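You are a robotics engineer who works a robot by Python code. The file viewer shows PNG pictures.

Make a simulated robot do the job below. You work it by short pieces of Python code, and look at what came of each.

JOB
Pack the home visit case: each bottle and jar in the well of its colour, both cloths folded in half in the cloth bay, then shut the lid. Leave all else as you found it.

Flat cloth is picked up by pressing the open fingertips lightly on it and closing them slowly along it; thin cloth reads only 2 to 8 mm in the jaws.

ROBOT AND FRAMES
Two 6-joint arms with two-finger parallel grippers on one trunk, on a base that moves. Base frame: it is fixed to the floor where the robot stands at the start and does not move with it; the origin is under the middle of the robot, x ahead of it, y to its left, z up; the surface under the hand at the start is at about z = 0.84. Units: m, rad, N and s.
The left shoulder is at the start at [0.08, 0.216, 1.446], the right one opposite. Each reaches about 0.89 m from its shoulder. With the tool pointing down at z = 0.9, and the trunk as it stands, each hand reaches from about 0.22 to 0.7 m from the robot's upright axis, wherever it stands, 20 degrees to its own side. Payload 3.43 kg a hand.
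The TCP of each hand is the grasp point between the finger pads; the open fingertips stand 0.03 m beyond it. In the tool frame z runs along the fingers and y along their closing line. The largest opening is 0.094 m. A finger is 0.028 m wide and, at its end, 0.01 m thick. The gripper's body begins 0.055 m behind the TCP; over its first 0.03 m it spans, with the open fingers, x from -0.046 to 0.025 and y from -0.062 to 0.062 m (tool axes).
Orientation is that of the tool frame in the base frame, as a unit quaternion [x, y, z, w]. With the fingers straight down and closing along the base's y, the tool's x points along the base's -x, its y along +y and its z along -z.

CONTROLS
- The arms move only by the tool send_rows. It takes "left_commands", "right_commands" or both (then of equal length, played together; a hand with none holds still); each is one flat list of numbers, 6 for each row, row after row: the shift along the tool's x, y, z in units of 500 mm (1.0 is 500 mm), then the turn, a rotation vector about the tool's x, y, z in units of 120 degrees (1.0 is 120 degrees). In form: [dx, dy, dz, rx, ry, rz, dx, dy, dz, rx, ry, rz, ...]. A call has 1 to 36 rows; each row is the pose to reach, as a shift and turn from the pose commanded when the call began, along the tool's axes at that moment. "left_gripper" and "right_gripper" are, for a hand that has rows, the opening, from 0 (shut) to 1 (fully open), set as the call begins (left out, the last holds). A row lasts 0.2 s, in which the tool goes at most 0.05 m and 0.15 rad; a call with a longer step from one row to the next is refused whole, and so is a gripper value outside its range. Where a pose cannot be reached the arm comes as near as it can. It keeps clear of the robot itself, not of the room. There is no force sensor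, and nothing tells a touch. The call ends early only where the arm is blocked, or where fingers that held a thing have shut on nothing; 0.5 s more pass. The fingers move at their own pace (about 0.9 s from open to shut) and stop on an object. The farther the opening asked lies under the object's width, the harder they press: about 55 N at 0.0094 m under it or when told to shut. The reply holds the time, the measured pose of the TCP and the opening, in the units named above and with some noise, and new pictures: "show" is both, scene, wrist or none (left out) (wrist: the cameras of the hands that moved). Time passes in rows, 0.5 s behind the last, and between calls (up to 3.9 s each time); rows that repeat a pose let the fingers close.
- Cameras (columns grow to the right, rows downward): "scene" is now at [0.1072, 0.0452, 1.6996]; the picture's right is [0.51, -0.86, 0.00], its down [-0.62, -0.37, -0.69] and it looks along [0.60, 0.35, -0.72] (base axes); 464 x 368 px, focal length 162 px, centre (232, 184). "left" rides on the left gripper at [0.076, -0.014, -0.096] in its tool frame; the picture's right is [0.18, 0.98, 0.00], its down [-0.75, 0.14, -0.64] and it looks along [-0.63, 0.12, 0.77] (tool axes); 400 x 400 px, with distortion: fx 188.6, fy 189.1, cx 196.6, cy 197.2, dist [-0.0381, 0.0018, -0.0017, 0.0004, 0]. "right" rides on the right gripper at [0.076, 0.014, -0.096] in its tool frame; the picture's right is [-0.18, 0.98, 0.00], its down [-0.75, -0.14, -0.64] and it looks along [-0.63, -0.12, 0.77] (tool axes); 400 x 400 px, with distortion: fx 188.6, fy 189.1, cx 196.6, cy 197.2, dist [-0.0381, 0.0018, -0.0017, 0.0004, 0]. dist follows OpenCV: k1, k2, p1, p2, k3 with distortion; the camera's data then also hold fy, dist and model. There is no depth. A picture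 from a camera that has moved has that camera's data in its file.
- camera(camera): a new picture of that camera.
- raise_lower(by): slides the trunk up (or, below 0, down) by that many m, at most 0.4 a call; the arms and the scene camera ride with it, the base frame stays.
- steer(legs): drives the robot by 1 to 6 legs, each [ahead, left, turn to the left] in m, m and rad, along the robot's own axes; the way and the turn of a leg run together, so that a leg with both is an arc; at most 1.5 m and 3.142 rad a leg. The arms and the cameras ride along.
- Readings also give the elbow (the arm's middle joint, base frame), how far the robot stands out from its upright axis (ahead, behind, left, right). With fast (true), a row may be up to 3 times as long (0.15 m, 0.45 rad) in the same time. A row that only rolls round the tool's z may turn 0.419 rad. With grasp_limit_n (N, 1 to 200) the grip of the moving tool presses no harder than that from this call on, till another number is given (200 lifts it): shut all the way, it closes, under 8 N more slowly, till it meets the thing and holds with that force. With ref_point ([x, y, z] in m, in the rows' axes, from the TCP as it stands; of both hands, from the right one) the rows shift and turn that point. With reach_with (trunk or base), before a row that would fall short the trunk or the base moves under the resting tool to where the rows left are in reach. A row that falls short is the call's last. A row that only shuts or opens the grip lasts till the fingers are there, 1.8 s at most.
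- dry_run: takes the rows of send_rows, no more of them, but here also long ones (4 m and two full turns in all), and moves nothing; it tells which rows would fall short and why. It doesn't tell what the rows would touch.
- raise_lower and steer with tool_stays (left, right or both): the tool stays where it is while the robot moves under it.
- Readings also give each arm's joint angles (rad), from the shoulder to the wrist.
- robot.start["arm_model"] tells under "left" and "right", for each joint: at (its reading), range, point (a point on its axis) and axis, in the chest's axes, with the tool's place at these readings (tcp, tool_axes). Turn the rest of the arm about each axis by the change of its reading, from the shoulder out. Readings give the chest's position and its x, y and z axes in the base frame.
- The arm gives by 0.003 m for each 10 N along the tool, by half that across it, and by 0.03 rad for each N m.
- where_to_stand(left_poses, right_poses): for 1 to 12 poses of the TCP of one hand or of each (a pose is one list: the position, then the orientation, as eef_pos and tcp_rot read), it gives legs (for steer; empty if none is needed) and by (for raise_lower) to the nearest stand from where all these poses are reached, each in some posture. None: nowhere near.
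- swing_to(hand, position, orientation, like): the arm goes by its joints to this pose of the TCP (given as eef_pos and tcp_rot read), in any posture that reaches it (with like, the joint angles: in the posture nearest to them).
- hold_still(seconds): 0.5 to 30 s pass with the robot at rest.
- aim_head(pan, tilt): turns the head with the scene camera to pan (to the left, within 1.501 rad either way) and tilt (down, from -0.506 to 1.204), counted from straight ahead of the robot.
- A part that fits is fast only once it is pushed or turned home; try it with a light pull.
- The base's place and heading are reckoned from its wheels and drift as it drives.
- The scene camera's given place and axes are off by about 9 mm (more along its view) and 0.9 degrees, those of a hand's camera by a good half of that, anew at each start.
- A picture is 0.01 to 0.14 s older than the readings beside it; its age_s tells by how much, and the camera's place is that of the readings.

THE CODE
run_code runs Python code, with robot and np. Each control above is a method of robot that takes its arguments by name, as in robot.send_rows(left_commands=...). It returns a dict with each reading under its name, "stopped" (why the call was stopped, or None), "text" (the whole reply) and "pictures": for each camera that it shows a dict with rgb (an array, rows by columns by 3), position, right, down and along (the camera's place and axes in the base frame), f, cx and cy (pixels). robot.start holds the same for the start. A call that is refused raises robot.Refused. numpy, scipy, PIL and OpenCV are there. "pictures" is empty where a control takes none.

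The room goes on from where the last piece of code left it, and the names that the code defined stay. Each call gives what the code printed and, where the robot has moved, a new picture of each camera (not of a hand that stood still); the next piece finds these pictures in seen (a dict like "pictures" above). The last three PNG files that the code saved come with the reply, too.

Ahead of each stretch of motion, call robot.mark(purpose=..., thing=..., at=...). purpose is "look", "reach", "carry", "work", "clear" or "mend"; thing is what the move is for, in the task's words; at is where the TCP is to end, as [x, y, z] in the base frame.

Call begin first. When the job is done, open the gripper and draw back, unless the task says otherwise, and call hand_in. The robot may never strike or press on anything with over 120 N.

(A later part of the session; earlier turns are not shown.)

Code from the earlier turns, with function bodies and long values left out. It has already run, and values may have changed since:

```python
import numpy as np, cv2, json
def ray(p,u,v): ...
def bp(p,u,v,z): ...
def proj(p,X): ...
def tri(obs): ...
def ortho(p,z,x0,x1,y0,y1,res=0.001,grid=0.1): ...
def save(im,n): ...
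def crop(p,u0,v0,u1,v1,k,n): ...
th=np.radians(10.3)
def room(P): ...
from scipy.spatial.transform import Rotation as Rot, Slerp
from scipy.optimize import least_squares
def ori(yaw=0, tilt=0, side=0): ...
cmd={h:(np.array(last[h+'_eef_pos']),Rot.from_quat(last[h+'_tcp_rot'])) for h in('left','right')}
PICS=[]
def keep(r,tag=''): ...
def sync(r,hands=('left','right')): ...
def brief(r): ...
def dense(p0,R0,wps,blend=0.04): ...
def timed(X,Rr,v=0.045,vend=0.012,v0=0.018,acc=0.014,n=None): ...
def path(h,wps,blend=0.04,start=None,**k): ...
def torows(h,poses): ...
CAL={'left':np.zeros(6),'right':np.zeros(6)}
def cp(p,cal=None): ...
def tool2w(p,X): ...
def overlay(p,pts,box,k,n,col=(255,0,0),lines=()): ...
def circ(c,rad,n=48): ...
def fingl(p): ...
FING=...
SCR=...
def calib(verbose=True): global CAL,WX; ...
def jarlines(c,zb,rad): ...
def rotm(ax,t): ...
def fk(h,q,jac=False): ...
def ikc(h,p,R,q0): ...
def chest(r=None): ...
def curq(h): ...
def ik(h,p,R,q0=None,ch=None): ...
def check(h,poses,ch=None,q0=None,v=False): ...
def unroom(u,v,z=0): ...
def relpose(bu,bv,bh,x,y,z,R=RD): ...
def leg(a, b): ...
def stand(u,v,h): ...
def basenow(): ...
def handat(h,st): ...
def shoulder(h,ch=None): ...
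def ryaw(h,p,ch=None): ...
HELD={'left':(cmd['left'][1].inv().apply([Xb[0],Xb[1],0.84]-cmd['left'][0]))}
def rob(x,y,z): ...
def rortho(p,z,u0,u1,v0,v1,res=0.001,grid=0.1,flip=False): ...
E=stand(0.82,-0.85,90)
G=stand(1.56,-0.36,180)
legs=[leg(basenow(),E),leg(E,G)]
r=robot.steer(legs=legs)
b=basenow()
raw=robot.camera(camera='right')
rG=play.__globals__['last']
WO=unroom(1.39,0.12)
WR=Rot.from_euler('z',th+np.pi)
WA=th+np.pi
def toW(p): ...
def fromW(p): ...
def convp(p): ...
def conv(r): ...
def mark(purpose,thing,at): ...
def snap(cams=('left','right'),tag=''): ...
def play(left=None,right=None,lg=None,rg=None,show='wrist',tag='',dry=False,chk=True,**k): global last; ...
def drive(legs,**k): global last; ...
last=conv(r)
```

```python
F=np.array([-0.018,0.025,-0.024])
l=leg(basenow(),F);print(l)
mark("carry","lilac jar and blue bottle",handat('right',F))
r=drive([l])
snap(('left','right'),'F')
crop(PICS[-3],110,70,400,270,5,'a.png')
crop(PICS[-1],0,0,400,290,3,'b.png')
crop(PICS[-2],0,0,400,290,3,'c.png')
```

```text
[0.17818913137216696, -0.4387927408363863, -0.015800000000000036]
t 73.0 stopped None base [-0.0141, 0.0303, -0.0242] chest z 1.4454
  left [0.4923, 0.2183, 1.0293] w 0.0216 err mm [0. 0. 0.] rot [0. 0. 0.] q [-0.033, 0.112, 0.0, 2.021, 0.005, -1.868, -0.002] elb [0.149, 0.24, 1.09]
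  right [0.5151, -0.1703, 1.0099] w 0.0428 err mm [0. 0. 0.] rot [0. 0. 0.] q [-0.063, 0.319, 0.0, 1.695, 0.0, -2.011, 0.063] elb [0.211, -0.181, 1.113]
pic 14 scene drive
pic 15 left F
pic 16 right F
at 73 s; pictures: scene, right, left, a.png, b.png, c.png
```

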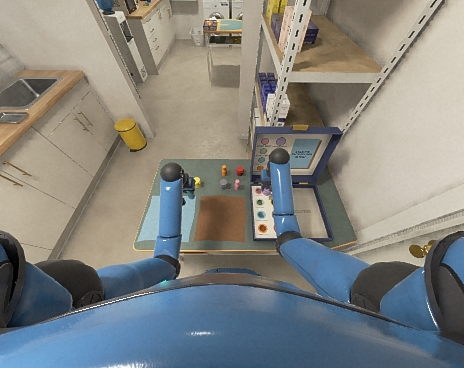

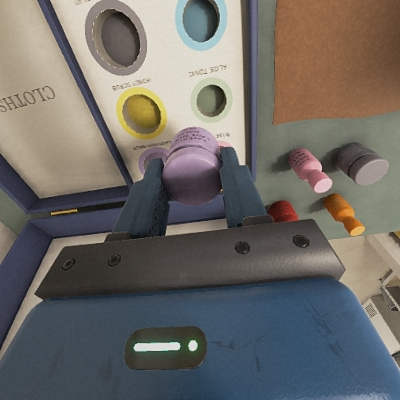

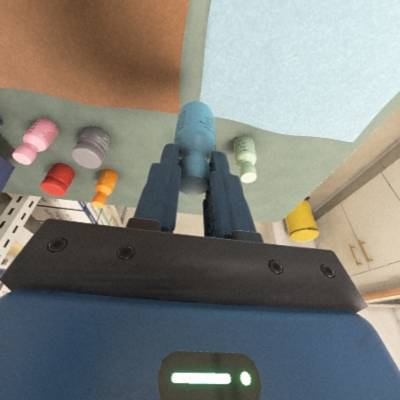

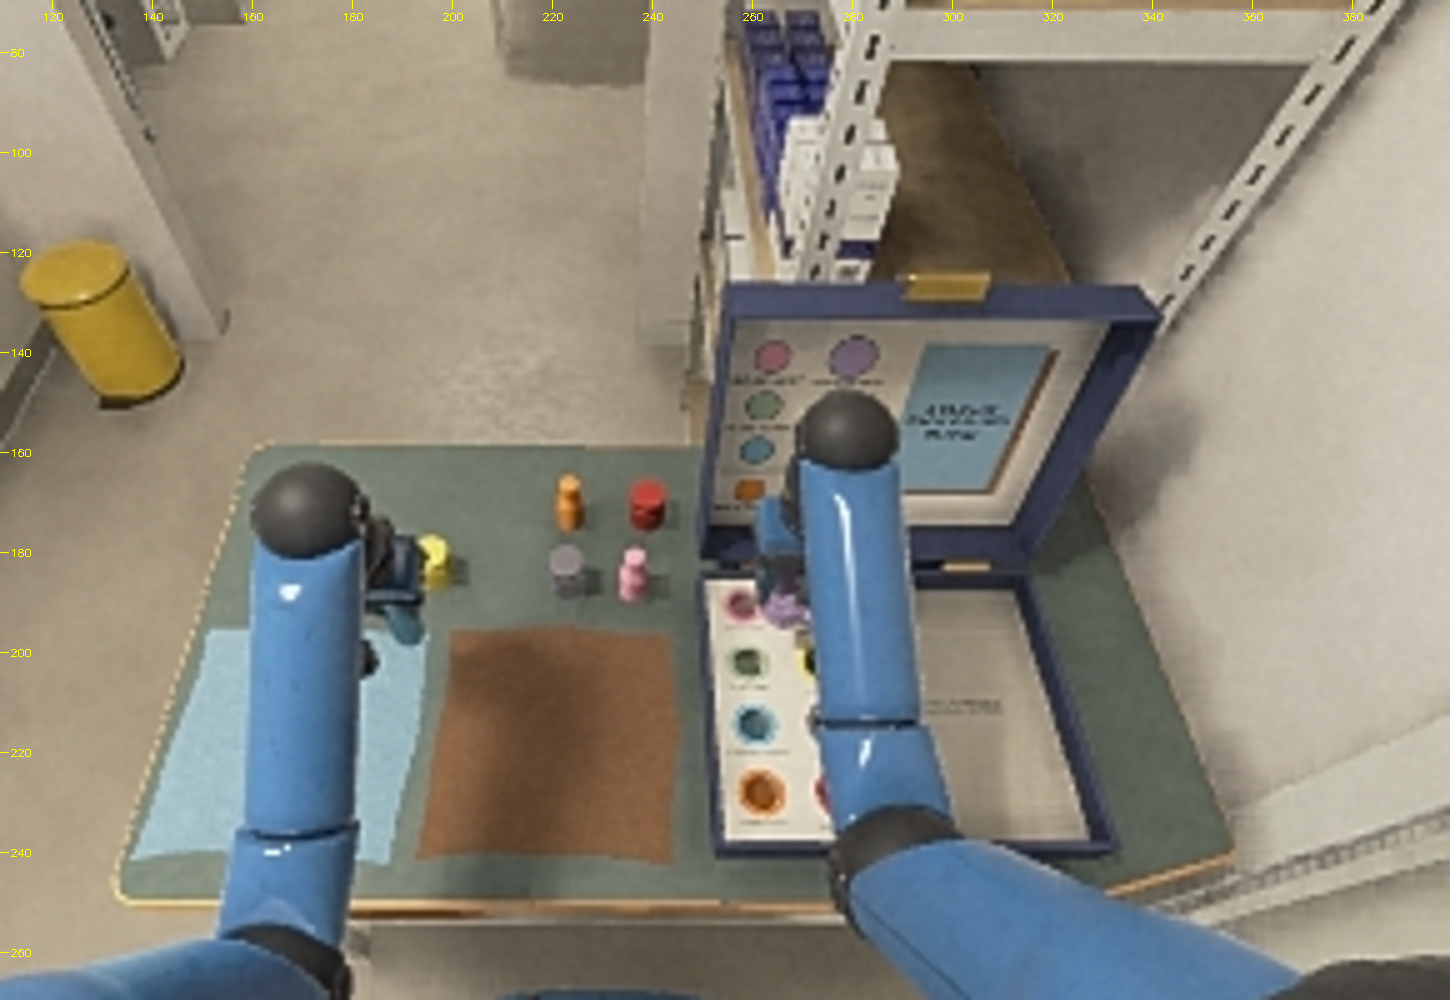

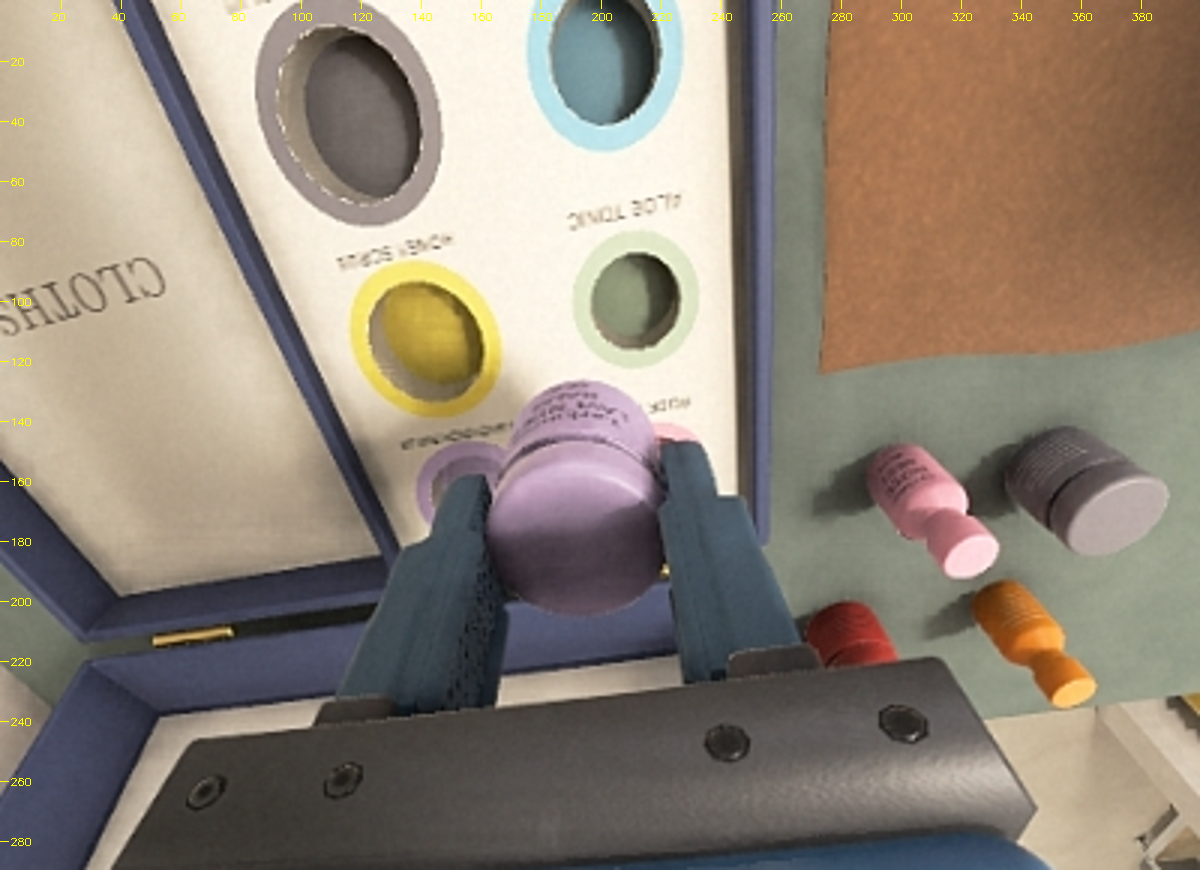

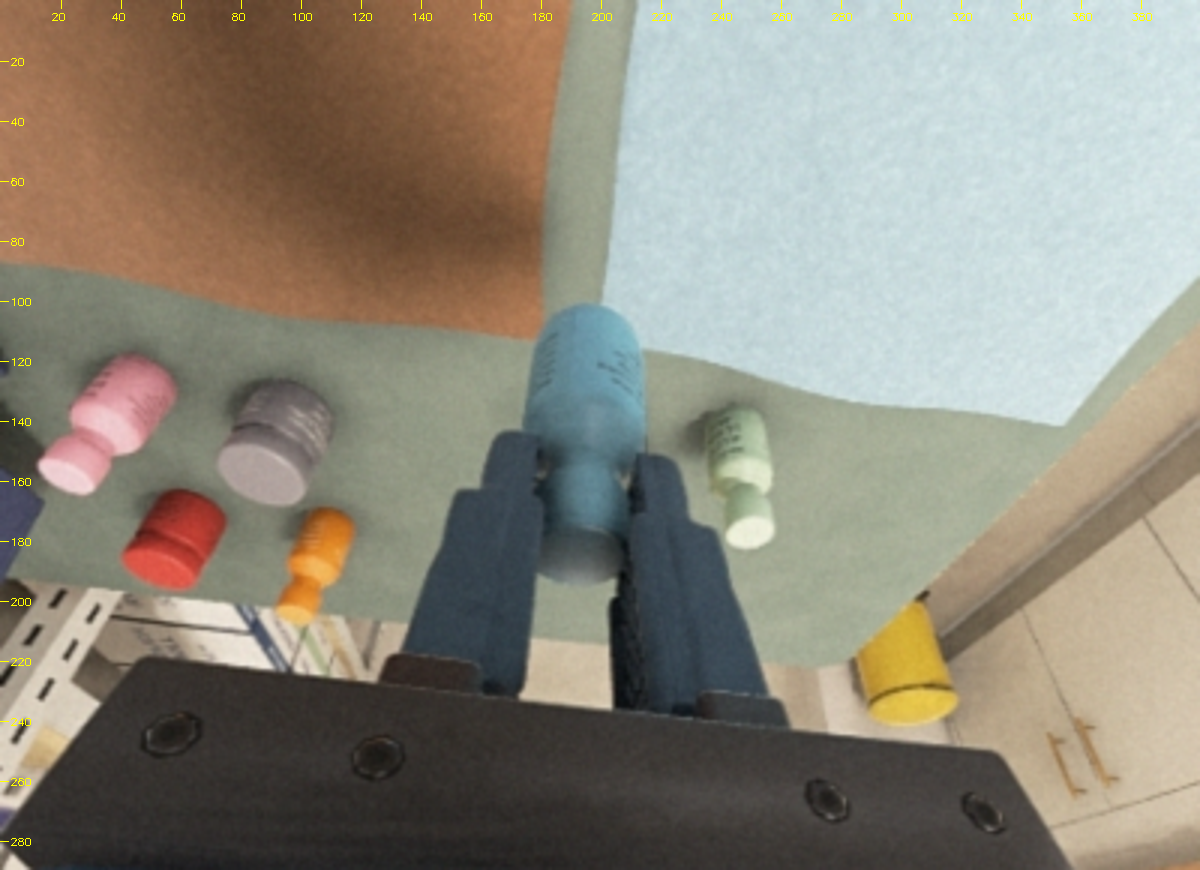

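```python
from scipy.ndimage import map_coordinates, gaussian_filter
def edgepts(p,c,rad,win=3.0,n=60,mask=None,arc=None,thr=8):
    a=np.linspace(0,2*np.pi,n,endpoint=False)
    if arc is not None: a=np.radians(np.linspace(arc[0],arc[1],n))
    U=np.stack([np.cos(a),np.sin(a),0*a],1);T=np.stack([-np.sin(a),np.cos(a),0*a],1)
    uv=proj(p,c+rad*U);tg=proj(p,c+rad*U+1e-4*T)-uv;tg/=np.linalg.norm(tg,axis=1)[:,None];nr=np.stack([tg[:,1],-tg[:,0]],1)
    im=gaussian_filter(p['rgb'].astype(float),(0.5,0.5,0));ts=np.arange(-win-.5,win+.51,0.25);out=[]
    for q,nn in zip(uv,nr):
        if not(win+1<q[0]<im.shape[1]-win-2 and win+1<q[1]<im.shape[0]-win-2):continue
        if mask is not None and mask(q):continue
        pts=q+ts[:,None]*nn
        pr=np.stack([map_coordinates(im[...,k],[pts[:,1],pts[:,0]],order=1) for k in range(3)],1)
        g=np.linalg.norm(pr[4:]-pr[:-4],axis=1);i=g.argmax()
        if g[i]<thr or i==0 or i==len(g)-1:continue
        w=np.clip(g-0.6*g[i],0,None)*(np.abs(np.arange(len(g))-i)<=4)
        out.append(q+nn*(w@ts[2:-2])/w.sum())
    return np.array(out).reshape(-1,2)
def rays(p,uv):
    K=np.array([[p['f'],0,p['cx']],[0,p.get('fy',p['f']),p['cy']],[0,0,1.]])
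    xy=cv2.undistortPoints(np.array(uv,float).reshape(-1,1,2),K,np.array(p.get('dist',np.zeros(5)),float))[:,0]
    return xy[:,:1]*p['right']+xy[:,1:]*p['down']+p['along']
def cres(p,uv,c,rad):
    D=rays(p,uv);t=(c[2]-p['position'][2])/D[:,2];X=p['position']+D*t[:,None]
    return np.linalg.norm(X[:,:2]-c[:2],axis=1)-rad
def fitcirc(views,c,rad,fixz=True,fixr=False,wins=(4,2.5,2),arc=None,masks={},pr=True):
    c=np.array(c,float)
    for win in wins:
        E=[(i,cp(i),edgepts(cp(i),c,rad,win,mask=masks.get(i),arc=arc)) for i in views];E=[e for e in E if len(e[2])>3]
        c0=c.copy();r0=rad
        f=lambda x:np.concatenate([cres(p,uv,x[:3],x[3])/0.0004 for _,p,uv in E]+[[(x[2]-c0[2])*(1e5 if fixz else 30),(x[3]-r0)*(1e5 if fixr else 30)]])
        so=least_squares(f,np.r_[c,rad],loss='cauchy',x_scale=0.001);c=so.x[:3];rad=so.x[3]
    if pr:print('  c',c.round(4),'r',round(rad,4),'n',[len(e[2]) for e in E],'med mm',round(np.median(np.abs(so.fun))*0.4,2))
    return c,rad,E
p=cp(16)
for n,u,v,rr in[('grey',115.5,37,.031),('blue',201,16,.024),('yellow',141,113,.028),('green',211,99,.021)]:
    print(n);c=bp(p,u,v,0.875);c,rad,_=fitcirc([16],c,rr,wins=(6,4,2))
print('lilac guess',bp(p,158,163,0.875))
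for n,o in{'pink':[(16,322.5,183),(15,22.5,156.5)],'grey':[(16,372,172),(15,87,157.5)],'orange':[(16,357.5,229.5),(15,98.5,203)],'cloth corner':[(16,273.3,123.3)]}.items():
    if len(o)>1:print(n,tri([(cp(i),u,v) for i,u,v in o]))
save(ortho(p,0.875,0.38,0.68,-0.5,0.1,0.0005,0.05),'a.png')
```

```text
grey
  c [ 0.4204 -0.2267  0.875 ] r 0.0296 n [51] med mm 0.08
blue
  c [ 0.4221 -0.1437  0.875 ] r 0.0238 n [39] med mm 0.07
yellow
  c [ 0.4882 -0.2301  0.875 ] r 0.0261 n [45] med mm 0.49
green
  c [ 0.4933 -0.1452  0.875 ] r 0.0169 n [60] med mm 0.1
lilac guess [ 0.55728736 -0.23018794  0.875     ]
pink (array([ 0.61016996, -0.01891137,  0.91211375]), [array([0.4, 1.5]), array([-0.2, -1.5])])
grey (array([0.62210128, 0.06146748, 0.8904162 ]), [array([0.3, 0.9]), array([-0.1, -0.9])])
orange (array([0.71712059, 0.05846257, 0.91396149]), [array([0.3, 0.7]), array([ 0. , -0.7])])
at 73 s; pictures: a.png
```

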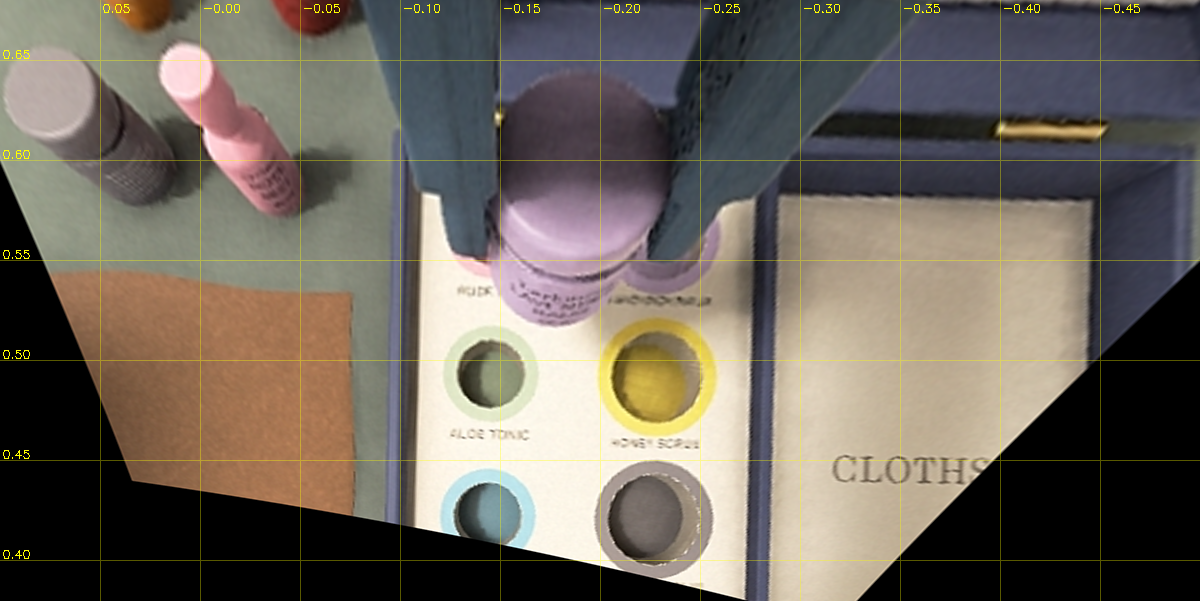

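```python
Rl=cmd['right'][1];print(Rl.as_matrix().round(4))
Rl=ori(-1.4,0)
hv=np.array([0.562,-0.231,0.964])
mark("carry","lilac jar",hv)
r=play(right=path('right',[(hv+[0,0,0.025],Rl),(hv,Rl)],blend=0.03),tag='over lilac well')
crop(PICS[-1],0,0,400,290,3,'a.png')
```

```text
[[-0.9997  0.0236  0.0022]
 [ 0.0236  0.9997  0.0018]
 [-0.0021  0.0018 -1.    ]]
right 5 rows; margin (np.float64(0.022), 'row', 0, 'joint', 4) err 0.0 elbow z min 1.116 max dq 0.09 end q [ 0.06  0.43  1.38 -0.   -1.81 -0.06]
t 75.3 stopped None base [-0.0126, 0.0333, -0.0242] chest z 1.4454
  left [0.4914, 0.2199, 1.0296] w 0.0216 err mm [-0.9  1.6  0.3] rot [-0.002 -0.002 -0.   ] q [-0.031, 0.112, 0.0, 2.023, 0.007, -1.868, -0.002] elb [0.15, 0.241, 1.09]
  right [0.5612, -0.2299, 0.9658] w 0.0428 err mm [-0.8  1.1  1.8] rot [-0.    -0.004  0.001] q [0.063, 0.426, 0.0, 1.389, 0.0, -1.81, -0.063] elb [0.244, -0.202, 1.131]
pic 17 right over lilac well
at 75 s; pictures: scene, right, a.png
```

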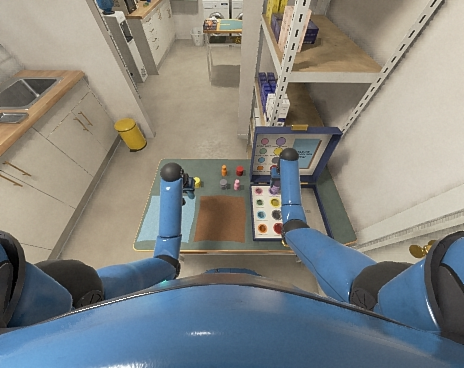

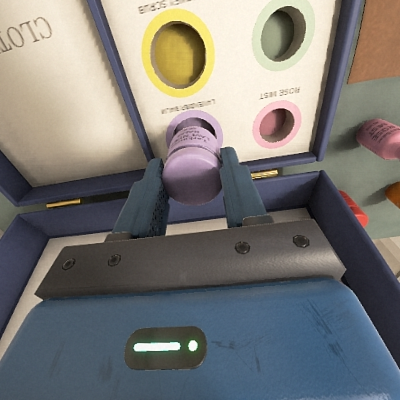

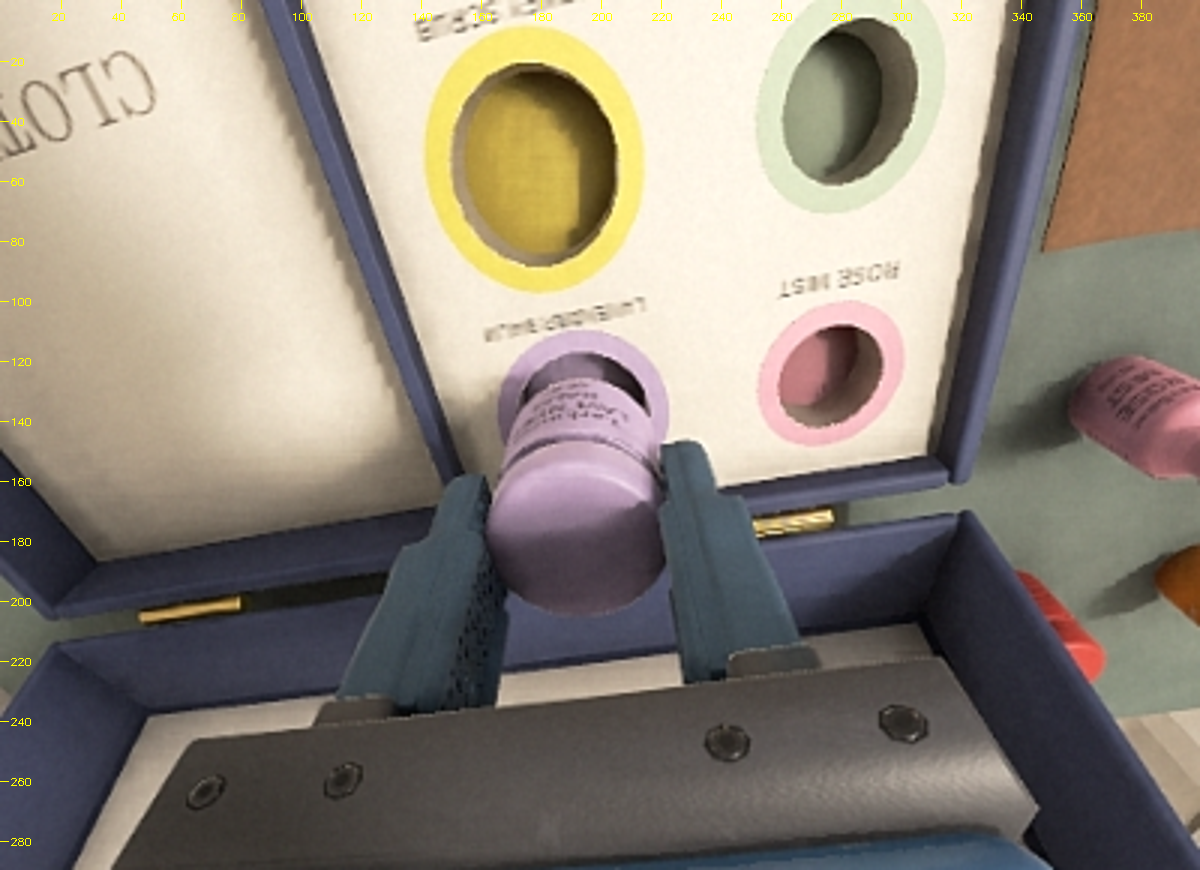

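```python
WELL={'lilac':[0.562,-0.231,.0225],'yellow':[0.4915,-0.2285,.0228],'grey':[0.4204,-0.2267,.023],'red':[0.35,-0.225,.025],'pink':[0.564,-0.147,.017],'green':[0.4933,-0.1452,.0169],'blue':[0.4221,-0.1437,.017],'orange':[0.351,-0.142,.018]}
RINGW=0.0068;ZI=0.875
EDG={}   # (pic,well,ring) -> edge pixels
def gmask(i,obj=None):
    # gripper (and held thing) silhouette for picture i
    p=cp(i);m=np.zeros((400,400),np.uint8);w=p['w']/2
    def hull(P):cv2.fillConvexPoly(m,cv2.convexHull(np.clip(proj(p,P),-2000,2000).astype(np.int32)),1)
    for sg in(1,-1):
        hull(tool2w(p,[[x,sg*(w+t),z] for x in(-.015,.015) for t,z in((0,.031),(.011,.031),(.011,0),(0,0))]))
        hull(tool2w(p,[[x,sg*(w+t),z] for x in(-.015,.015) for t,z in((0,.012),(.018,.012),(.028,-.055),(0,-.055))]))
    hull(tool2w(p,[[x,y,z] for x in(-.03,.025) for y in(-.062,.062) for z in(-.053,-.08)]));m[250:]=1
    for b,rad,hh in (obj or []): hull(np.r_[circ(b,rad),circ(np.array(b)+[0,0,hh],rad)])
    m=cv2.dilate(m,np.ones((5,5),np.uint8))
    return lambda q:m[int(round(q[1])),int(round(q[0]))]>0
def welledges(i,names,obj=None,wins=(3,2),free=True):
    mk=gmask(i,obj)
    for n in names:
        x,y,rad=WELL[n];c=np.array([x,y,ZI])
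        if free:
            c,_,E=fitcirc([i],c,rad+RINGW,fixr=True,wins=wins,masks={i:mk},pr=False)
        print(i,n,'ring centre off mm',(1000*(c[:2]-[x,y])).round(1),end=' ')
        for k in(0,1):
            e=edgepts(cp(i),c,rad+k*RINGW,1.75,mask=mk)
            if len(e)>8:EDG[(i,n,k)]=e
            print(len(e),end=' ')
        print()
def heldpos(h,i): p=PICS[i];return tool2w(p,HELD[h])
HELD['right']=np.array([0,0,0.064])
welledges(16,['yellow','grey','green','blue'],[(heldpos('right',16),.022,.053)])
welledges(17,['yellow','green','pink','lilac'],[(heldpos('right',17),.022,.053)],wins=(5,3,2))
WP0={'lilac0':[(1,68.3,173.6),(3,190.7,147.5)]}
WP={}
def BA(verbose=True):
    global CAL,ZI,RINGW,WX
    wn=sorted({k[1] for k in EDG});pid=sorted({k[0] for k in EDG}|{o[0] for n in WP for o in WP[n]})
    names=list(WP);X0=[tri([(cp(i),u,v) for i,u,v in WP[n]])[0] for n in names]
    o1=20;o2=o1+3*len(wn);o3=o2+3*len(names)
    XY={}
    for k,e in EDG.items():
        p=PICS[k[0]];K=np.array([[p['f'],0,p['cx']],[0,p['fy'],p['cy']],[0,0,1.]])
        XY[k]=cv2.undistortPoints(e.reshape(-1,1,2),K,p['dist'])[:,0]
    def res(x,out=None):
        cal={'left':x[:6],'right':x[6:12]};a,sx,sz,y1,y2,sx2,zi,rw=x[12:20];R=[];C={}
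        def c(i):
            if i not in C:C[i]=cp(i,cal)
            return C[i]
        def cw(i):
            if ('w',i) not in C:
                q=dict(c(i));d=x[o3+6*pid.index(i):][:6];Rm=np.eye(3)+np.array([[0,-d[5],d[4]],[d[5],0,-d[3]],[-d[4],d[3],0]])
                q['position']=q['tp']+Rm@(q['position']-q['tp'])+d[:3]
                for k in('right','down','along'):q[k]=Rm@q[k]
                C[('w',i)]=q
            return C[('w',i)]
        for h in cal:R+=[cal[h][:3]/0.004,cal[h][3:]/0.007]
        R.append([(a-0.014)/0.001,sx2/0.001,(zi-0.875)/0.01])
        R.append((x[o3:].reshape(-1,6)/[.0005,.0005,.0005,.002,.002,.002]).ravel())
        for i,sy,sxx,u,v in FING:
            p=c(i);R.append((proj(p,tool2w(p,[sxx*a,sy*p['w']/2,0.03]))[0]-[u,v])/0.8)
        for i,k,u,v in SCR:
            p=c(i);R.append((proj(p,tool2w(p,[sx,[-y2,-y1,y1,y2][k],sz+(sx2 if k in(0,3) else 0)]))[0]-[u,v])/0.6)
        for (i,n,k),xy in XY.items():
            p=cw(i);w=x[o1+3*wn.index(n):][:3]
            D=xy[:,:1]*p['right']+xy[:,1:]*p['down']+p['along'];X=p['position']+D*((zi-p['position'][2])/D[:,2])[:,None]
            e=np.linalg.norm(X[:,:2]-w[:2],axis=1)-w[2]-k*rw;R.append(e/0.0007)
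            if out is not None:out.append((i,n,k,round(1000*np.median(np.abs(e)),2)))
        for j,n in enumerate(names):
            for i,u,v in WP[n]:
                e=proj(cw(i),x[o2+3*j:][:3])[0]-[u,v];R.append(e/0.6)
                if out is not None:out.append((n,i,e.round(1).tolist()))
        return np.concatenate(R)
    x0=np.r_[CAL['left'],CAL['right'],0.0135,0.0237,-0.0613,0.0215,0.0392,0,ZI,RINGW,np.ravel([WELL[n] for n in wn]),np.ravel(X0),np.zeros(6*len(pid))]
    so=least_squares(res,x0,x_scale=0.001,loss='cauchy',f_scale=1.5,max_nfev=25);x=so.x
    CAL={'left':x[:6],'right':x[6:12]};ZI,RINGW=x[18:20]
    for j,n in enumerate(wn):WELL[n]=list(x[o1+3*j:][:3])
    WX={n:x[o2+3*j:][:3] for j,n in enumerate(names)}
    sd=np.sqrt(np.diag(np.linalg.inv(so.jac.T@so.jac)))
    print('L',(1000*x[:6]).round(1),'sd',(1000*sd[:6]).round(1));print('R',(1000*x[6:12]).round(1),'sd',(1000*sd[6:12]).round(1))
    print('ZI %.4f sd %.4f ring %.4f'%(ZI,sd[18],RINGW),'cost',round(so.cost,1))
    for j,n in enumerate(wn):print(n,np.round(WELL[n],4),(1000*sd[o1+3*j:][:2]).round(1))
    for n in WX:print(n,WX[n].round(4))
    if verbose:
        o=[];res(x,o);print([tuple(float(z) if isinstance(z,np.floating) else z for z in l) for l in o])
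        for j,i in enumerate(pid):print(i,(1000*x[o3+6*j:][:6]).round(1))
FING+=[(7,-1,1,154.8,140.5),(7,-1,-1,153.3,175.5),(7,1,1,234.2,154.3),(7,1,-1,224.3,184.5)]
BA()
def wellpts(names): return np.concatenate([circ([WELL[n][0],WELL[n][1],ZI],WELL[n][2]+k*RINGW) for n in names for k in(0,1)])
b=heldpos('right',17)
overlay(cp(17),np.r_[wellpts(['lilac','pink']),circ(b,0.021),circ(b+[0,0,0.052],0.0214)],(150,90,310,215),8,'a.png')
```

```text
16 yellow ring centre off mm [0.1 0.2] 60 58 
16 grey ring centre off mm [-0.1  0. ] 58 51 
16 green ring centre off mm [0. 0.] 60 60 
16 blue ring centre off mm [-0.  0.] 43 39 
17 yellow ring centre off mm [ 0.9 -1.1] 60 60 
17 green ring centre off mm [ 0.8 -2. ] 60 47 
17 pink ring centre off mm [ 0.9 -1.6] 60 60 
17 lilac ring centre off mm [ 0.8 -0.1] 22 33 
L [-8.   4.1  6.1 -8.5 -1.9  2.5] sd [0.7 0.5 0.7 2.9 5.3 4. ]
R [-2.4  1.5 -0.2  1.6  9.  -9.1] sd [0.7 0.7 0.7 3.  5.2 4.3]
ZI 0.8706 sd 0.0021 ring 0.0071 cost 40.4
blue [ 0.4214 -0.1437  0.0171] [0.9 0.8]
green [ 0.494  -0.1454  0.0172] [0.8 0.6]
grey [ 0.4197 -0.2283  0.023 ] [0.9 0.8]
lilac [ 0.5644 -0.2314  0.0229] [1.3 0.8]
pink [ 0.5664 -0.1469  0.0172] [1.3 0.7]
yellow [ 0.4922 -0.2299  0.0231] [0.8 0.7]
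[(16, 'yellow', 0, 0.12), (16, 'yellow', 1, 0.12), (16, 'grey', 0, 0.24), (16, 'grey', 1, 0.09), (16, 'green', 0, 0.11), (16, 'green', 1, 0.12), (16, 'blue', 0, 0.09), (16, 'blue', 1, 0.07), (17, 'yellow', 0, 0.14), (17, 'yellow', 1, 0.05), (17, 'green', 0, 0.11), (17, 'green', 1, 0.11), (17, 'pink', 0, 0.11), (17, 'pink', 1, 0.13), (17, 'lilac', 0, 0.12), (17, 'lilac', 1, 0.11)]
16 [ 0.1 -0.2 -0.   0.1 -0.   0. ]
17 [-0.1  0.2  0.  -0.1  0.3 -0.1]
at 75 s; pictures: a.png
```

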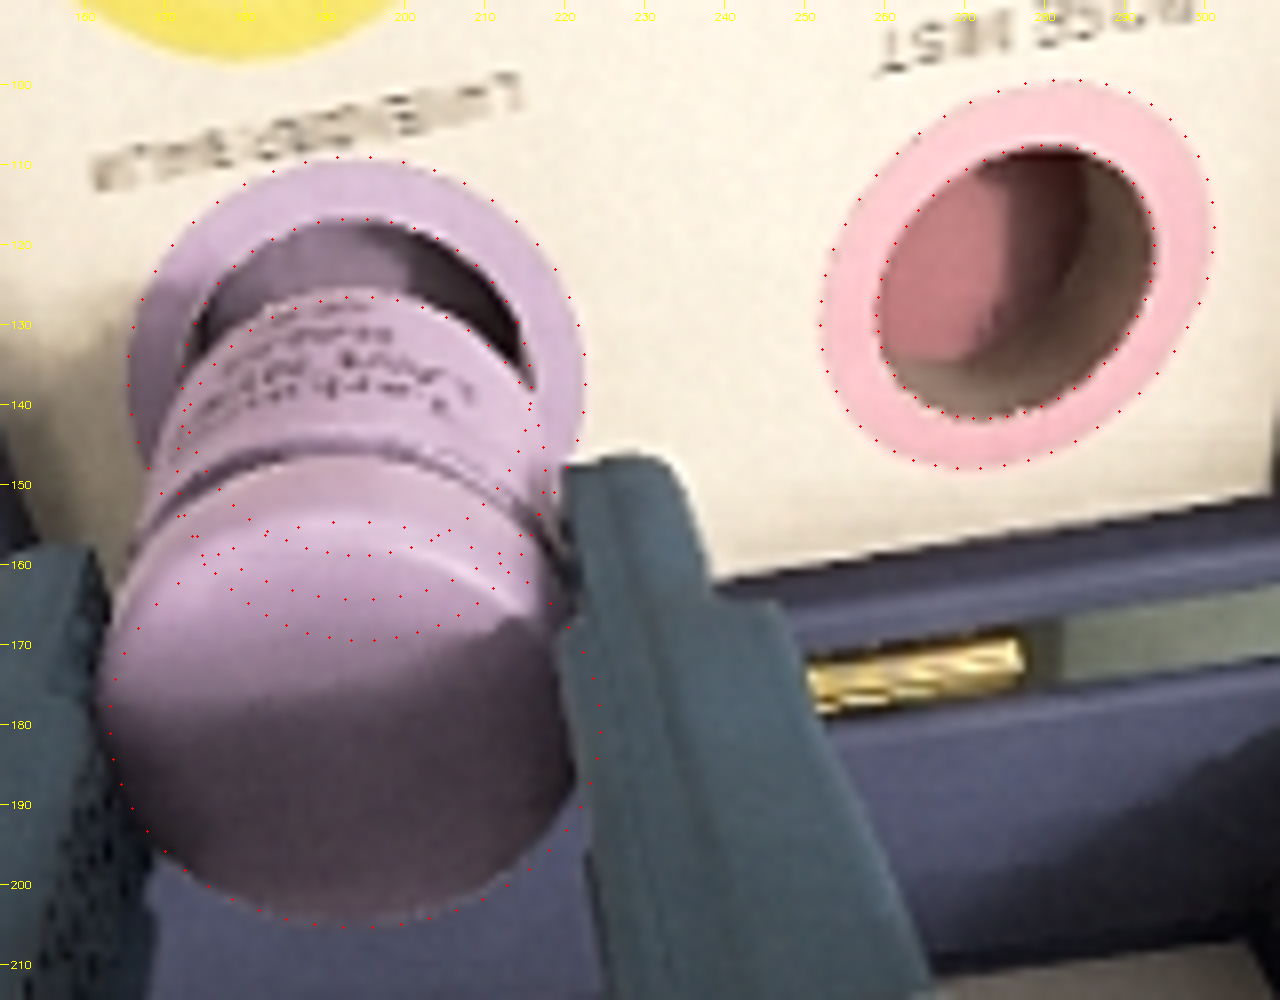

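```python
def floorfit(i,n,arc):
    p=cp(i);x,y,rad=WELL[n];im=p['rgb'].astype(float);out=[]
    for z in np.arange(0.838,0.862,0.001):
        a=np.radians(np.linspace(*arc,30));U=np.stack([np.cos(a),np.sin(a),0*a],1);c=np.array([x,y,z])
        A=proj(p,c+U*(rad-.001));B=proj(p,c+U*(rad+.001))
        f=lambda q:np.stack([map_coordinates(im[...,k],[q[:,1],q[:,0]],order=1) for k in range(3)],1)
        out.append((np.linalg.norm(f(A)-f(B),axis=1).mean(),z))
    print(n,i,'floor z',[round(o[1],3) for o in sorted(out)[::-1][:3]])
floorfit(17,'pink',(0,90));floorfit(17,'green',(40,130));floorfit(16,'yellow',(-80,0));floorfit(16,'grey',(-130,-50))
b=heldpos('right',17);print(b)
cb,_,_=fitcirc([17],b+[0,0,0.001],0.0211,fixr=True,arc=(125,235),wins=(2.5,2))
ct,_,_=fitcirc([17],b+[0,0,0.051],0.0213,fixr=True,arc=(-70,70),wins=(2.5,2))
print(cb-b,ct-b)
```

```text
pink 17 floor z [np.float64(0.849), np.float64(0.848), np.float64(0.838)]
green 17 floor z [np.float64(0.849), np.float64(0.848), np.float64(0.85)]
yellow 16 floor z [np.float64(0.849), np.float64(0.85), np.float64(0.848)]
grey 16 floor z [np.float64(0.849), np.float64(0.848), np.float64(0.85)]
[ 0.56145466 -0.22992599  0.90180051]
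  c [ 0.5602 -0.2305  0.9028] r 0.0211 n [60] med mm 0.09
  c [ 0.5611 -0.2309  0.9528] r 0.0213 n [55] med mm 0.19
[-0.00125445 -0.00060873  0.00100005] [-0.00036952 -0.00095788  0.05100025]
at 75 s; pictures: none, as the robot has not moved
```

```python
ZF=0.849
HELD['right']=PICS[17]['tR'].inv().apply(b+[-0.001,-0.0007,0]-PICS[17]['tp'])
def tcp_for(h,n,zb,R): return np.array([WELL[n][0],WELL[n][1],zb])-R.apply(HELD[h])
def err(h): return np.array(last[h+'_eef_pos'])-cmd[h][0]
t=tcp_for('right','lilac',0.877,Rl)-[-0.0008,0.0011,0.0]
mark("carry","lilac jar",tcp_for('right','lilac',ZF,Rl))
r=play(right=path('right',[(t,Rl)],vend=0.008),tag='lilac at rim')
i=len(PICS)-1
b=heldpos('right',i)
welledges(i,['yellow','pink','lilac'],[(b,.0215,.053)])
cb,_,_=fitcirc([i],b+[0,0,0.001],0.0211,fixr=True,arc=(125,235),wins=(2,1.5))
print('bottom',b,'well',WELL['lilac'])
overlay(cp(i),np.r_[wellpts(['lilac']),circ(b,0.021)],(145,90,245,175),11,'a.png')
```

```text
right 2 rows; margin (np.float64(0.25), 'row', 0, 'joint', 4) err 0.0 elbow z min 1.132 max dq 0.06 end q [ 0.07  0.44  1.29  0.   -1.73 -0.07]
t 76.1 stopped None base [-0.0126, 0.0333, -0.0242] chest z 1.4454
  left [0.4916, 0.2198, 1.0295] w 0.0216 err mm [-0.7  1.5  0.2] rot [-0.002 -0.002 -0.   ] q [-0.031, 0.112, 0.0, 2.023, 0.007, -1.868, -0.002] elb [0.15, 0.241, 1.09]
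  right [0.5658, -0.2313, 0.9421] w 0.0428 err mm [-0.4  0.5  1.1] rot [-0.    -0.002  0.001] q [0.065, 0.433, 0.0, 1.302, 0.0, -1.733, -0.065] elb [0.247, -0.203, 1.132]
pic 18 right lilac at rim
18 yellow ring centre off mm [ 0.2 -0.1] 60 49 
18 pink ring centre off mm [ 0.3 -0.1] 60 60 
18 lilac ring centre off mm [ 0.2 -0.2] 19 30 
  c [ 0.5649 -0.2319  0.8791] r 0.0211 n [60] med mm 0.1
bottom [ 0.56492733 -0.23201299  0.87810198] well [np.float64(0.5643872952757176), np.float64(-0.23142722200324486), np.float64(0.022922283718242637)]
at 76 s; pictures: scene, right, a.png
```

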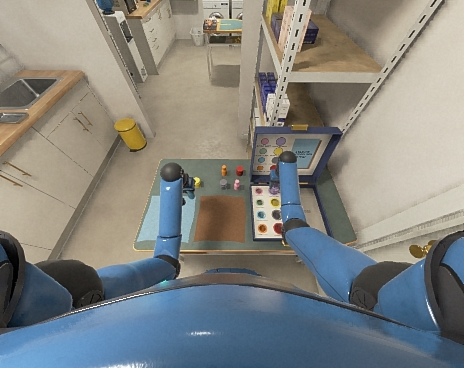

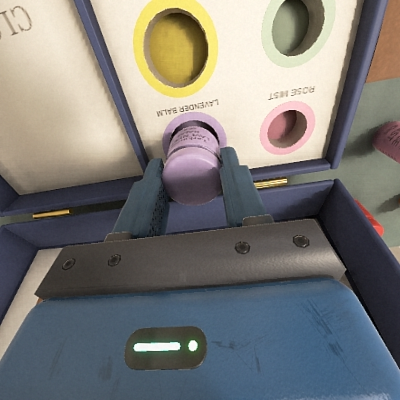

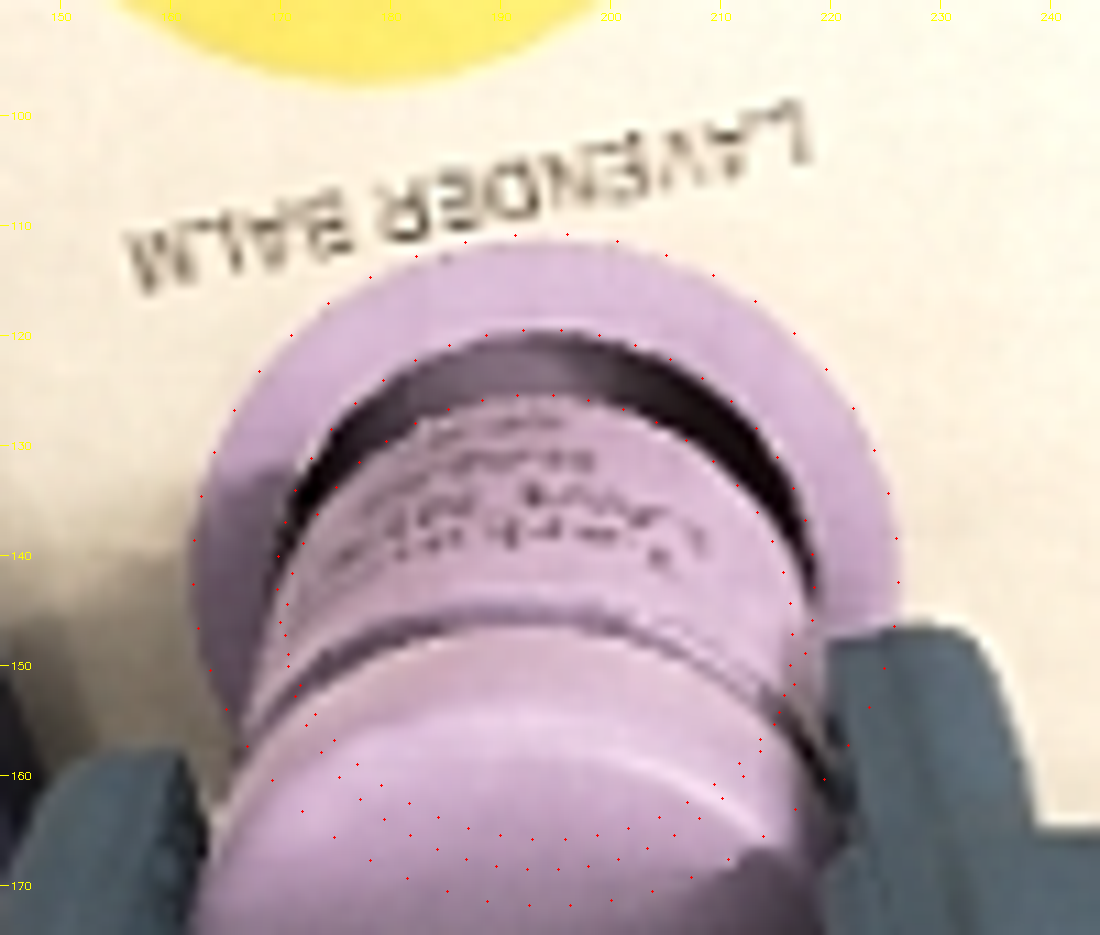

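```python
def insert(h,n,zb=None,tag=None,corr=(0,0)):
    b=heldpos(h,max(i for i,p in enumerate(PICS) if p['cam']==h and 'tp' in p))
    d=np.array([WELL[n][0]+corr[0],WELL[n][1]+corr[1],zb or ZF+0.0005])-b;p0=cmd[h][0];print('insert',d.round(4))
    mark("carry",NAMES[n],p0+d)
    ps=path(h,[(p0+[d[0],d[1],-0.004],),(p0+d,)],blend=0.002,v=0.012,v0=0.006,vend=0.007)
    return play(**{h:ps},tag=tag or n+' in well')
NAMES={'lilac':'lilac jar','yellow':'yellow jar','grey':'grey jar','red':'red jar','pink':'pink bottle','green':'green bottle','blue':'blue bottle','orange':'orange bottle'}
r=insert('right','lilac',corr=(0.0002,-0.0002))
b=heldpos('right',-1);print(b)
overlay(cp(-1),np.r_[wellpts(['lilac','pink']),circ(b+[0,0,0.052],0.0214)],(140,90,330,215),7,'a.png')
```

```text
insert [-0.0003  0.0004 -0.0286]
right 3 rows; margin (np.float64(0.306), 'row', 0, 'joint', 4) err 0.0 elbow z min 1.132 max dq 0.04 end q [ 0.06  0.44  1.21 -0.   -1.64 -0.06]
t 77.1 stopped None base [-0.0126, 0.0333, -0.0242] chest z 1.4455
  left [0.4909, 0.2202, 1.0298] w 0.0216 err mm [-1.4  1.9  0.5] rot [-0.002 -0.002 -0.   ] q [-0.031, 0.112, 0.0, 2.021, 0.005, -1.868, -0.002] elb [0.15, 0.241, 1.09]
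  right [0.5653, -0.2304, 0.9148] w 0.0428 err mm [-0.5  1.   2.4] rot [-0.    -0.004  0.001] q [0.063, 0.433, 0.0, 1.216, 0.0, -1.646, -0.063] elb [0.246, -0.203, 1.132]
pic 19 right lilac in well
[ 0.56455466 -0.23112599  0.85080051]
at 77 s; pictures: scene, right, a.png
```

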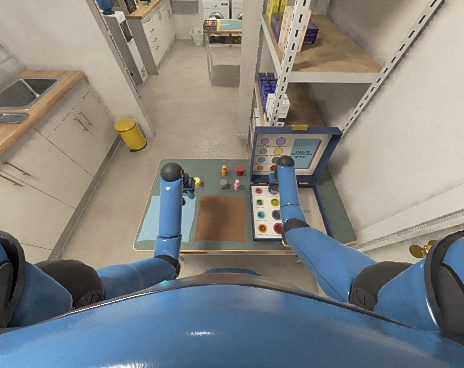

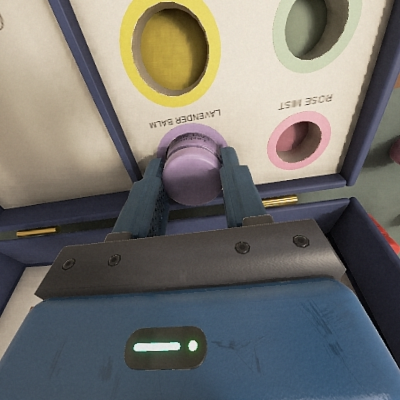

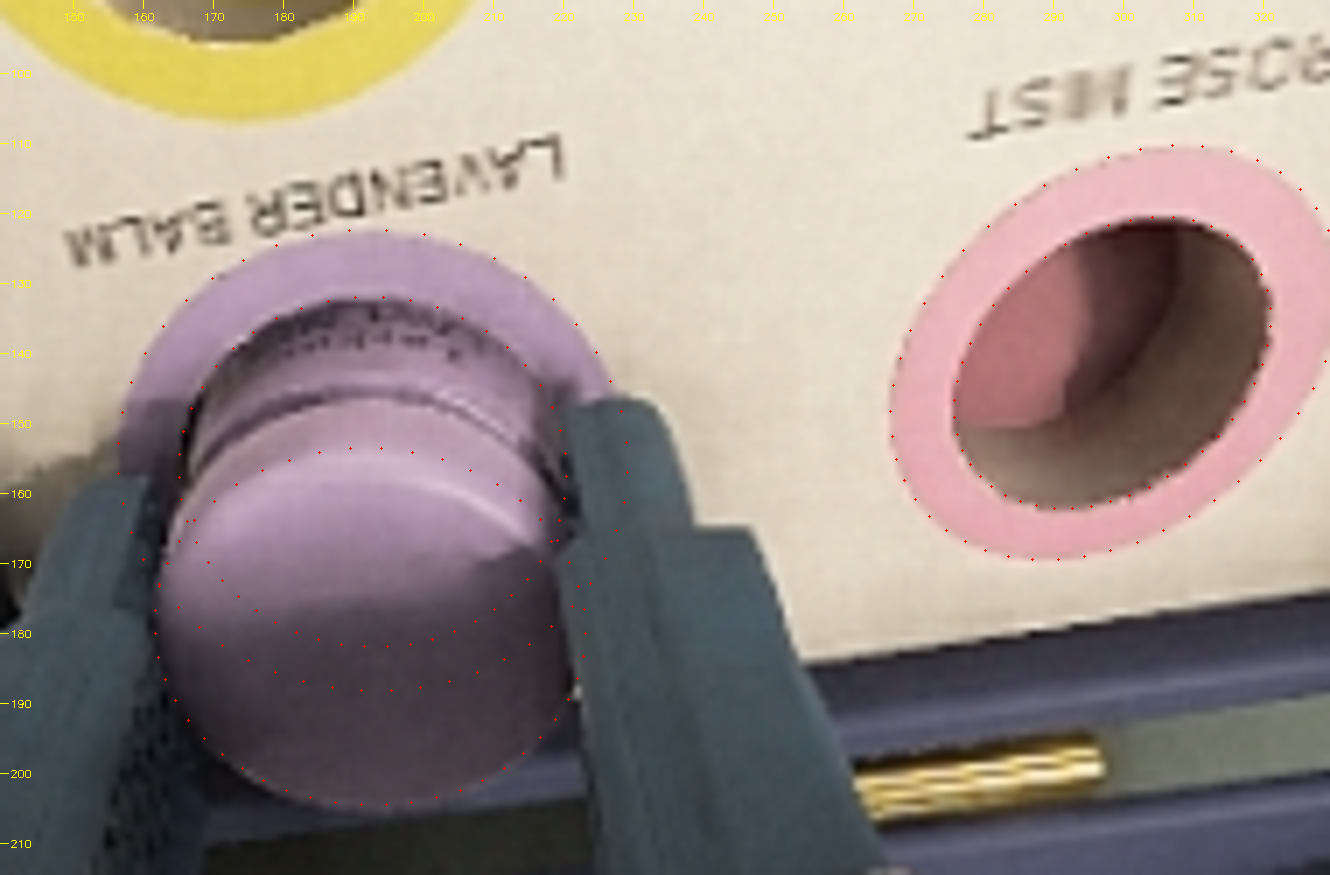

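```python
welledges(19,['yellow','pink','lilac'],[(heldpos('right',19),.0215,.053)])
OBJ={}
for n,c,rad in[('pink',[0.610,-0.019,0.912],0.011),('grey',[0.622,0.0615,0.8904],0.0215),('orange',[0.717,0.0585,0.914],0.011)]:
    print(n);c,rad,_=fitcirc([15,16],c,rad,fixz=False,wins=(3,2,1.5));OBJ[n]=c
for n,u,v,z in[('red',53,188.5,0.893),('green',249.5,176,0.914)]:
    OBJ[n]=bp(cp(15),u,v,z);print(n,OBJ[n].round(4))
# lid
print('hinge corner R',tri([(cp(16),30,219.5),(cp(17),19,214.3)]))
print('lid floor corner R',tri([(cp(16),52,238),(cp(17),49,238)]))
print('case corner R',tri([(cp(16),28,213),(cp(17),17,205.5)]))
print('bay corner R',tri([(cp(16),39.5,198.5),(cp(17),32,186)]))
for n,a,b_ in[('lid top L',(338,105.5),(254.8,125.8)),('lid top R',(411.5,106.5),(337,126.8)),('lid top R back',(419,111.3),(342,132.5)),('tab L',(375,103),(291.5,124)),('tab R',(389,103.5),(307.5,124))]:
    print(n,tri([(PICS[11],*a),(PICS[14],*b_)]))
print('scene check case corner',tri([(PICS[11],404,208),(PICS[14],332,239)]),tri([(PICS[11],375.5,162.5),(PICS[14],314.5,184)]))
```

```text
19 yellow ring centre off mm [ 0.1 -0. ] 55 47 
19 pink ring centre off mm [ 0.  -0.2] 60 60 
19 lilac ring centre off mm [ 0.1 -0.1] 0 18 
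pink
  c [ 0.6116 -0.0181  0.9113] r 0.0115 n [16, 59] med mm 0.2
grey
  c [0.62   0.0598 0.8902] r 0.0212 n [22, 60] med mm 0.22
orange
  c [0.7177 0.0584 0.9128] r 0.0113 n [18, 60] med mm 0.4
red [ 0.7166 -0.0363  0.893 ]
green [0.5985 0.3082 0.914 ]
hinge corner R (array([ 0.60936422, -0.48107625,  0.88906051]), [array([-0.1,  0.2]), array([ 0.2, -0.2])])
lid floor corner R (array([ 0.71174913, -0.55059891,  0.83920087]), [array([0. , 0.1]), array([ 0. , -0.1])])
case corner R (array([ 0.60155894, -0.48580345,  0.87946869]), [array([0., 0.]), array([0., 0.])])
bay corner R (array([ 0.58158593, -0.44981544,  0.87147387]), [array([ 0.3, -0.1]), array([-0.3,  0.1])])
lid top L (array([ 0.72809601, -0.09447516,  1.18959737]), [array([-0. , -0.5]), array([0.1, 0.5])])
lid top R (array([ 0.71694692, -0.47797745,  1.18749079]), [array([-0. , -0.2]), array([0. , 0.2])])
lid top R back (array([ 0.66614496, -0.47776417,  1.19494822]), [array([-0.1, -0.5]), array([0.1, 0.5])])
tab L (array([ 0.69429508, -0.24883159,  1.2225516 ]), [array([-0. , -0.5]), array([0.1, 0.5])])
tab R (array([ 0.69430004, -0.3205314 ,  1.22041052]), [array([-0. , -0.6]), array([0.1, 0.7])])
scene check case corner (array([ 0.28171749, -0.46340592,  0.87513845]), [array([-0.4, -0.4]), array([0.3, 0.5])]) (array([ 0.60893403, -0.4793272 ,  0.86258614]), [array([0., 0.]), array([-0. , -0.1])])
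at 77 s; pictures: none, as the robot has not moved
```

```python
def grasp_pose(top,R,depth=0.010,along=0.0207): return np.array(top)-[0,0,depth]-R.apply([0,0,along])
def release(h,w,n):
    mark("clear",NAMES.get(n,n),cmd[h][0]+[0,0,0.05])
    return play(**{h:[cmd[h]],h[0]+'g':w},show=None)
r=release('right',0.058,'lilac')
Rg=ori(10,15);g=grasp_pose(OBJ['pink'],Rg);hv=g-Rg.apply([0,0,0.045])
p0=cmd['right'][0]
ps=path('right',[(p0+[0,0,0.06],Rl),((0.558,-0.07,0.98),ori(8,13)),(hv+[0,0,0.004],Rg),(hv,Rg)],blend=0.03)
mark("reach","pink bottle",g)
r=play(right=ps,tag='over pink')
i=len(PICS)-1
c,rad,_=fitcirc([i,16],OBJ['pink'],0.0113,fixz=False,wins=(3,2,1.5))
overlay(cp(i),np.r_[circ(c,rad),circ([c[0],c[1],0.84],0.0155),wellpts(['pink'])],(0,50,320,260),4,'a.png')
```

```text
t 78.2 stopped None base [-0.0126, 0.0333, -0.0242] chest z 1.4455
  left [0.4913, 0.2199, 1.0296] w 0.0216 err mm [-1.   1.6  0.3] rot [-0.002 -0.002 -0.   ] q [-0.031, 0.112, 0.0, 2.023, 0.007, -1.868, -0.002] elb [0.15, 0.241, 1.09]
  right [0.5644, -0.2304, 0.9136] w 0.058 err mm [-1.4  1.   1.2] rot [-0.002 -0.004  0.001] q [0.063, 0.428, 0.0, 1.22, 0.0, -1.644, -0.063] elb [0.245, -0.202, 1.131]
right 9 rows; margin (np.float64(0.213), 'row', 2, 'joint', 4) err 0.0 elbow z min 1.116 max dq 0.11 end q [-0.34  0.44  1.34 -0.04 -1.52  0.14]
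t 80.5 stopped None base [-0.0126, 0.0333, -0.0242] chest z 1.4455
  left [0.4913, 0.2199, 1.0296] w 0.0216 err mm [-1.   1.6  0.3] rot [-0.002 -0.002 -0.   ] q [-0.031, 0.112, 0.0, 2.023, 0.007, -1.868, -0.002] elb [0.15, 0.241, 1.09]
  right [0.5947, -0.0196, 0.966] w 0.058 err mm [-0.1  1.4  1.3] rot [-0.004  0.003 -0.004] q [-0.344, 0.442, 0.0, 1.342, -0.042, -1.529, 0.143] elb [0.24, -0.127, 1.134]
pic 20 right over pink
  c [ 0.6077 -0.0212  0.9158] r 0.0112 n [45, 59] med mm 0.25
at 81 s; pictures: scene, right, a.png
```

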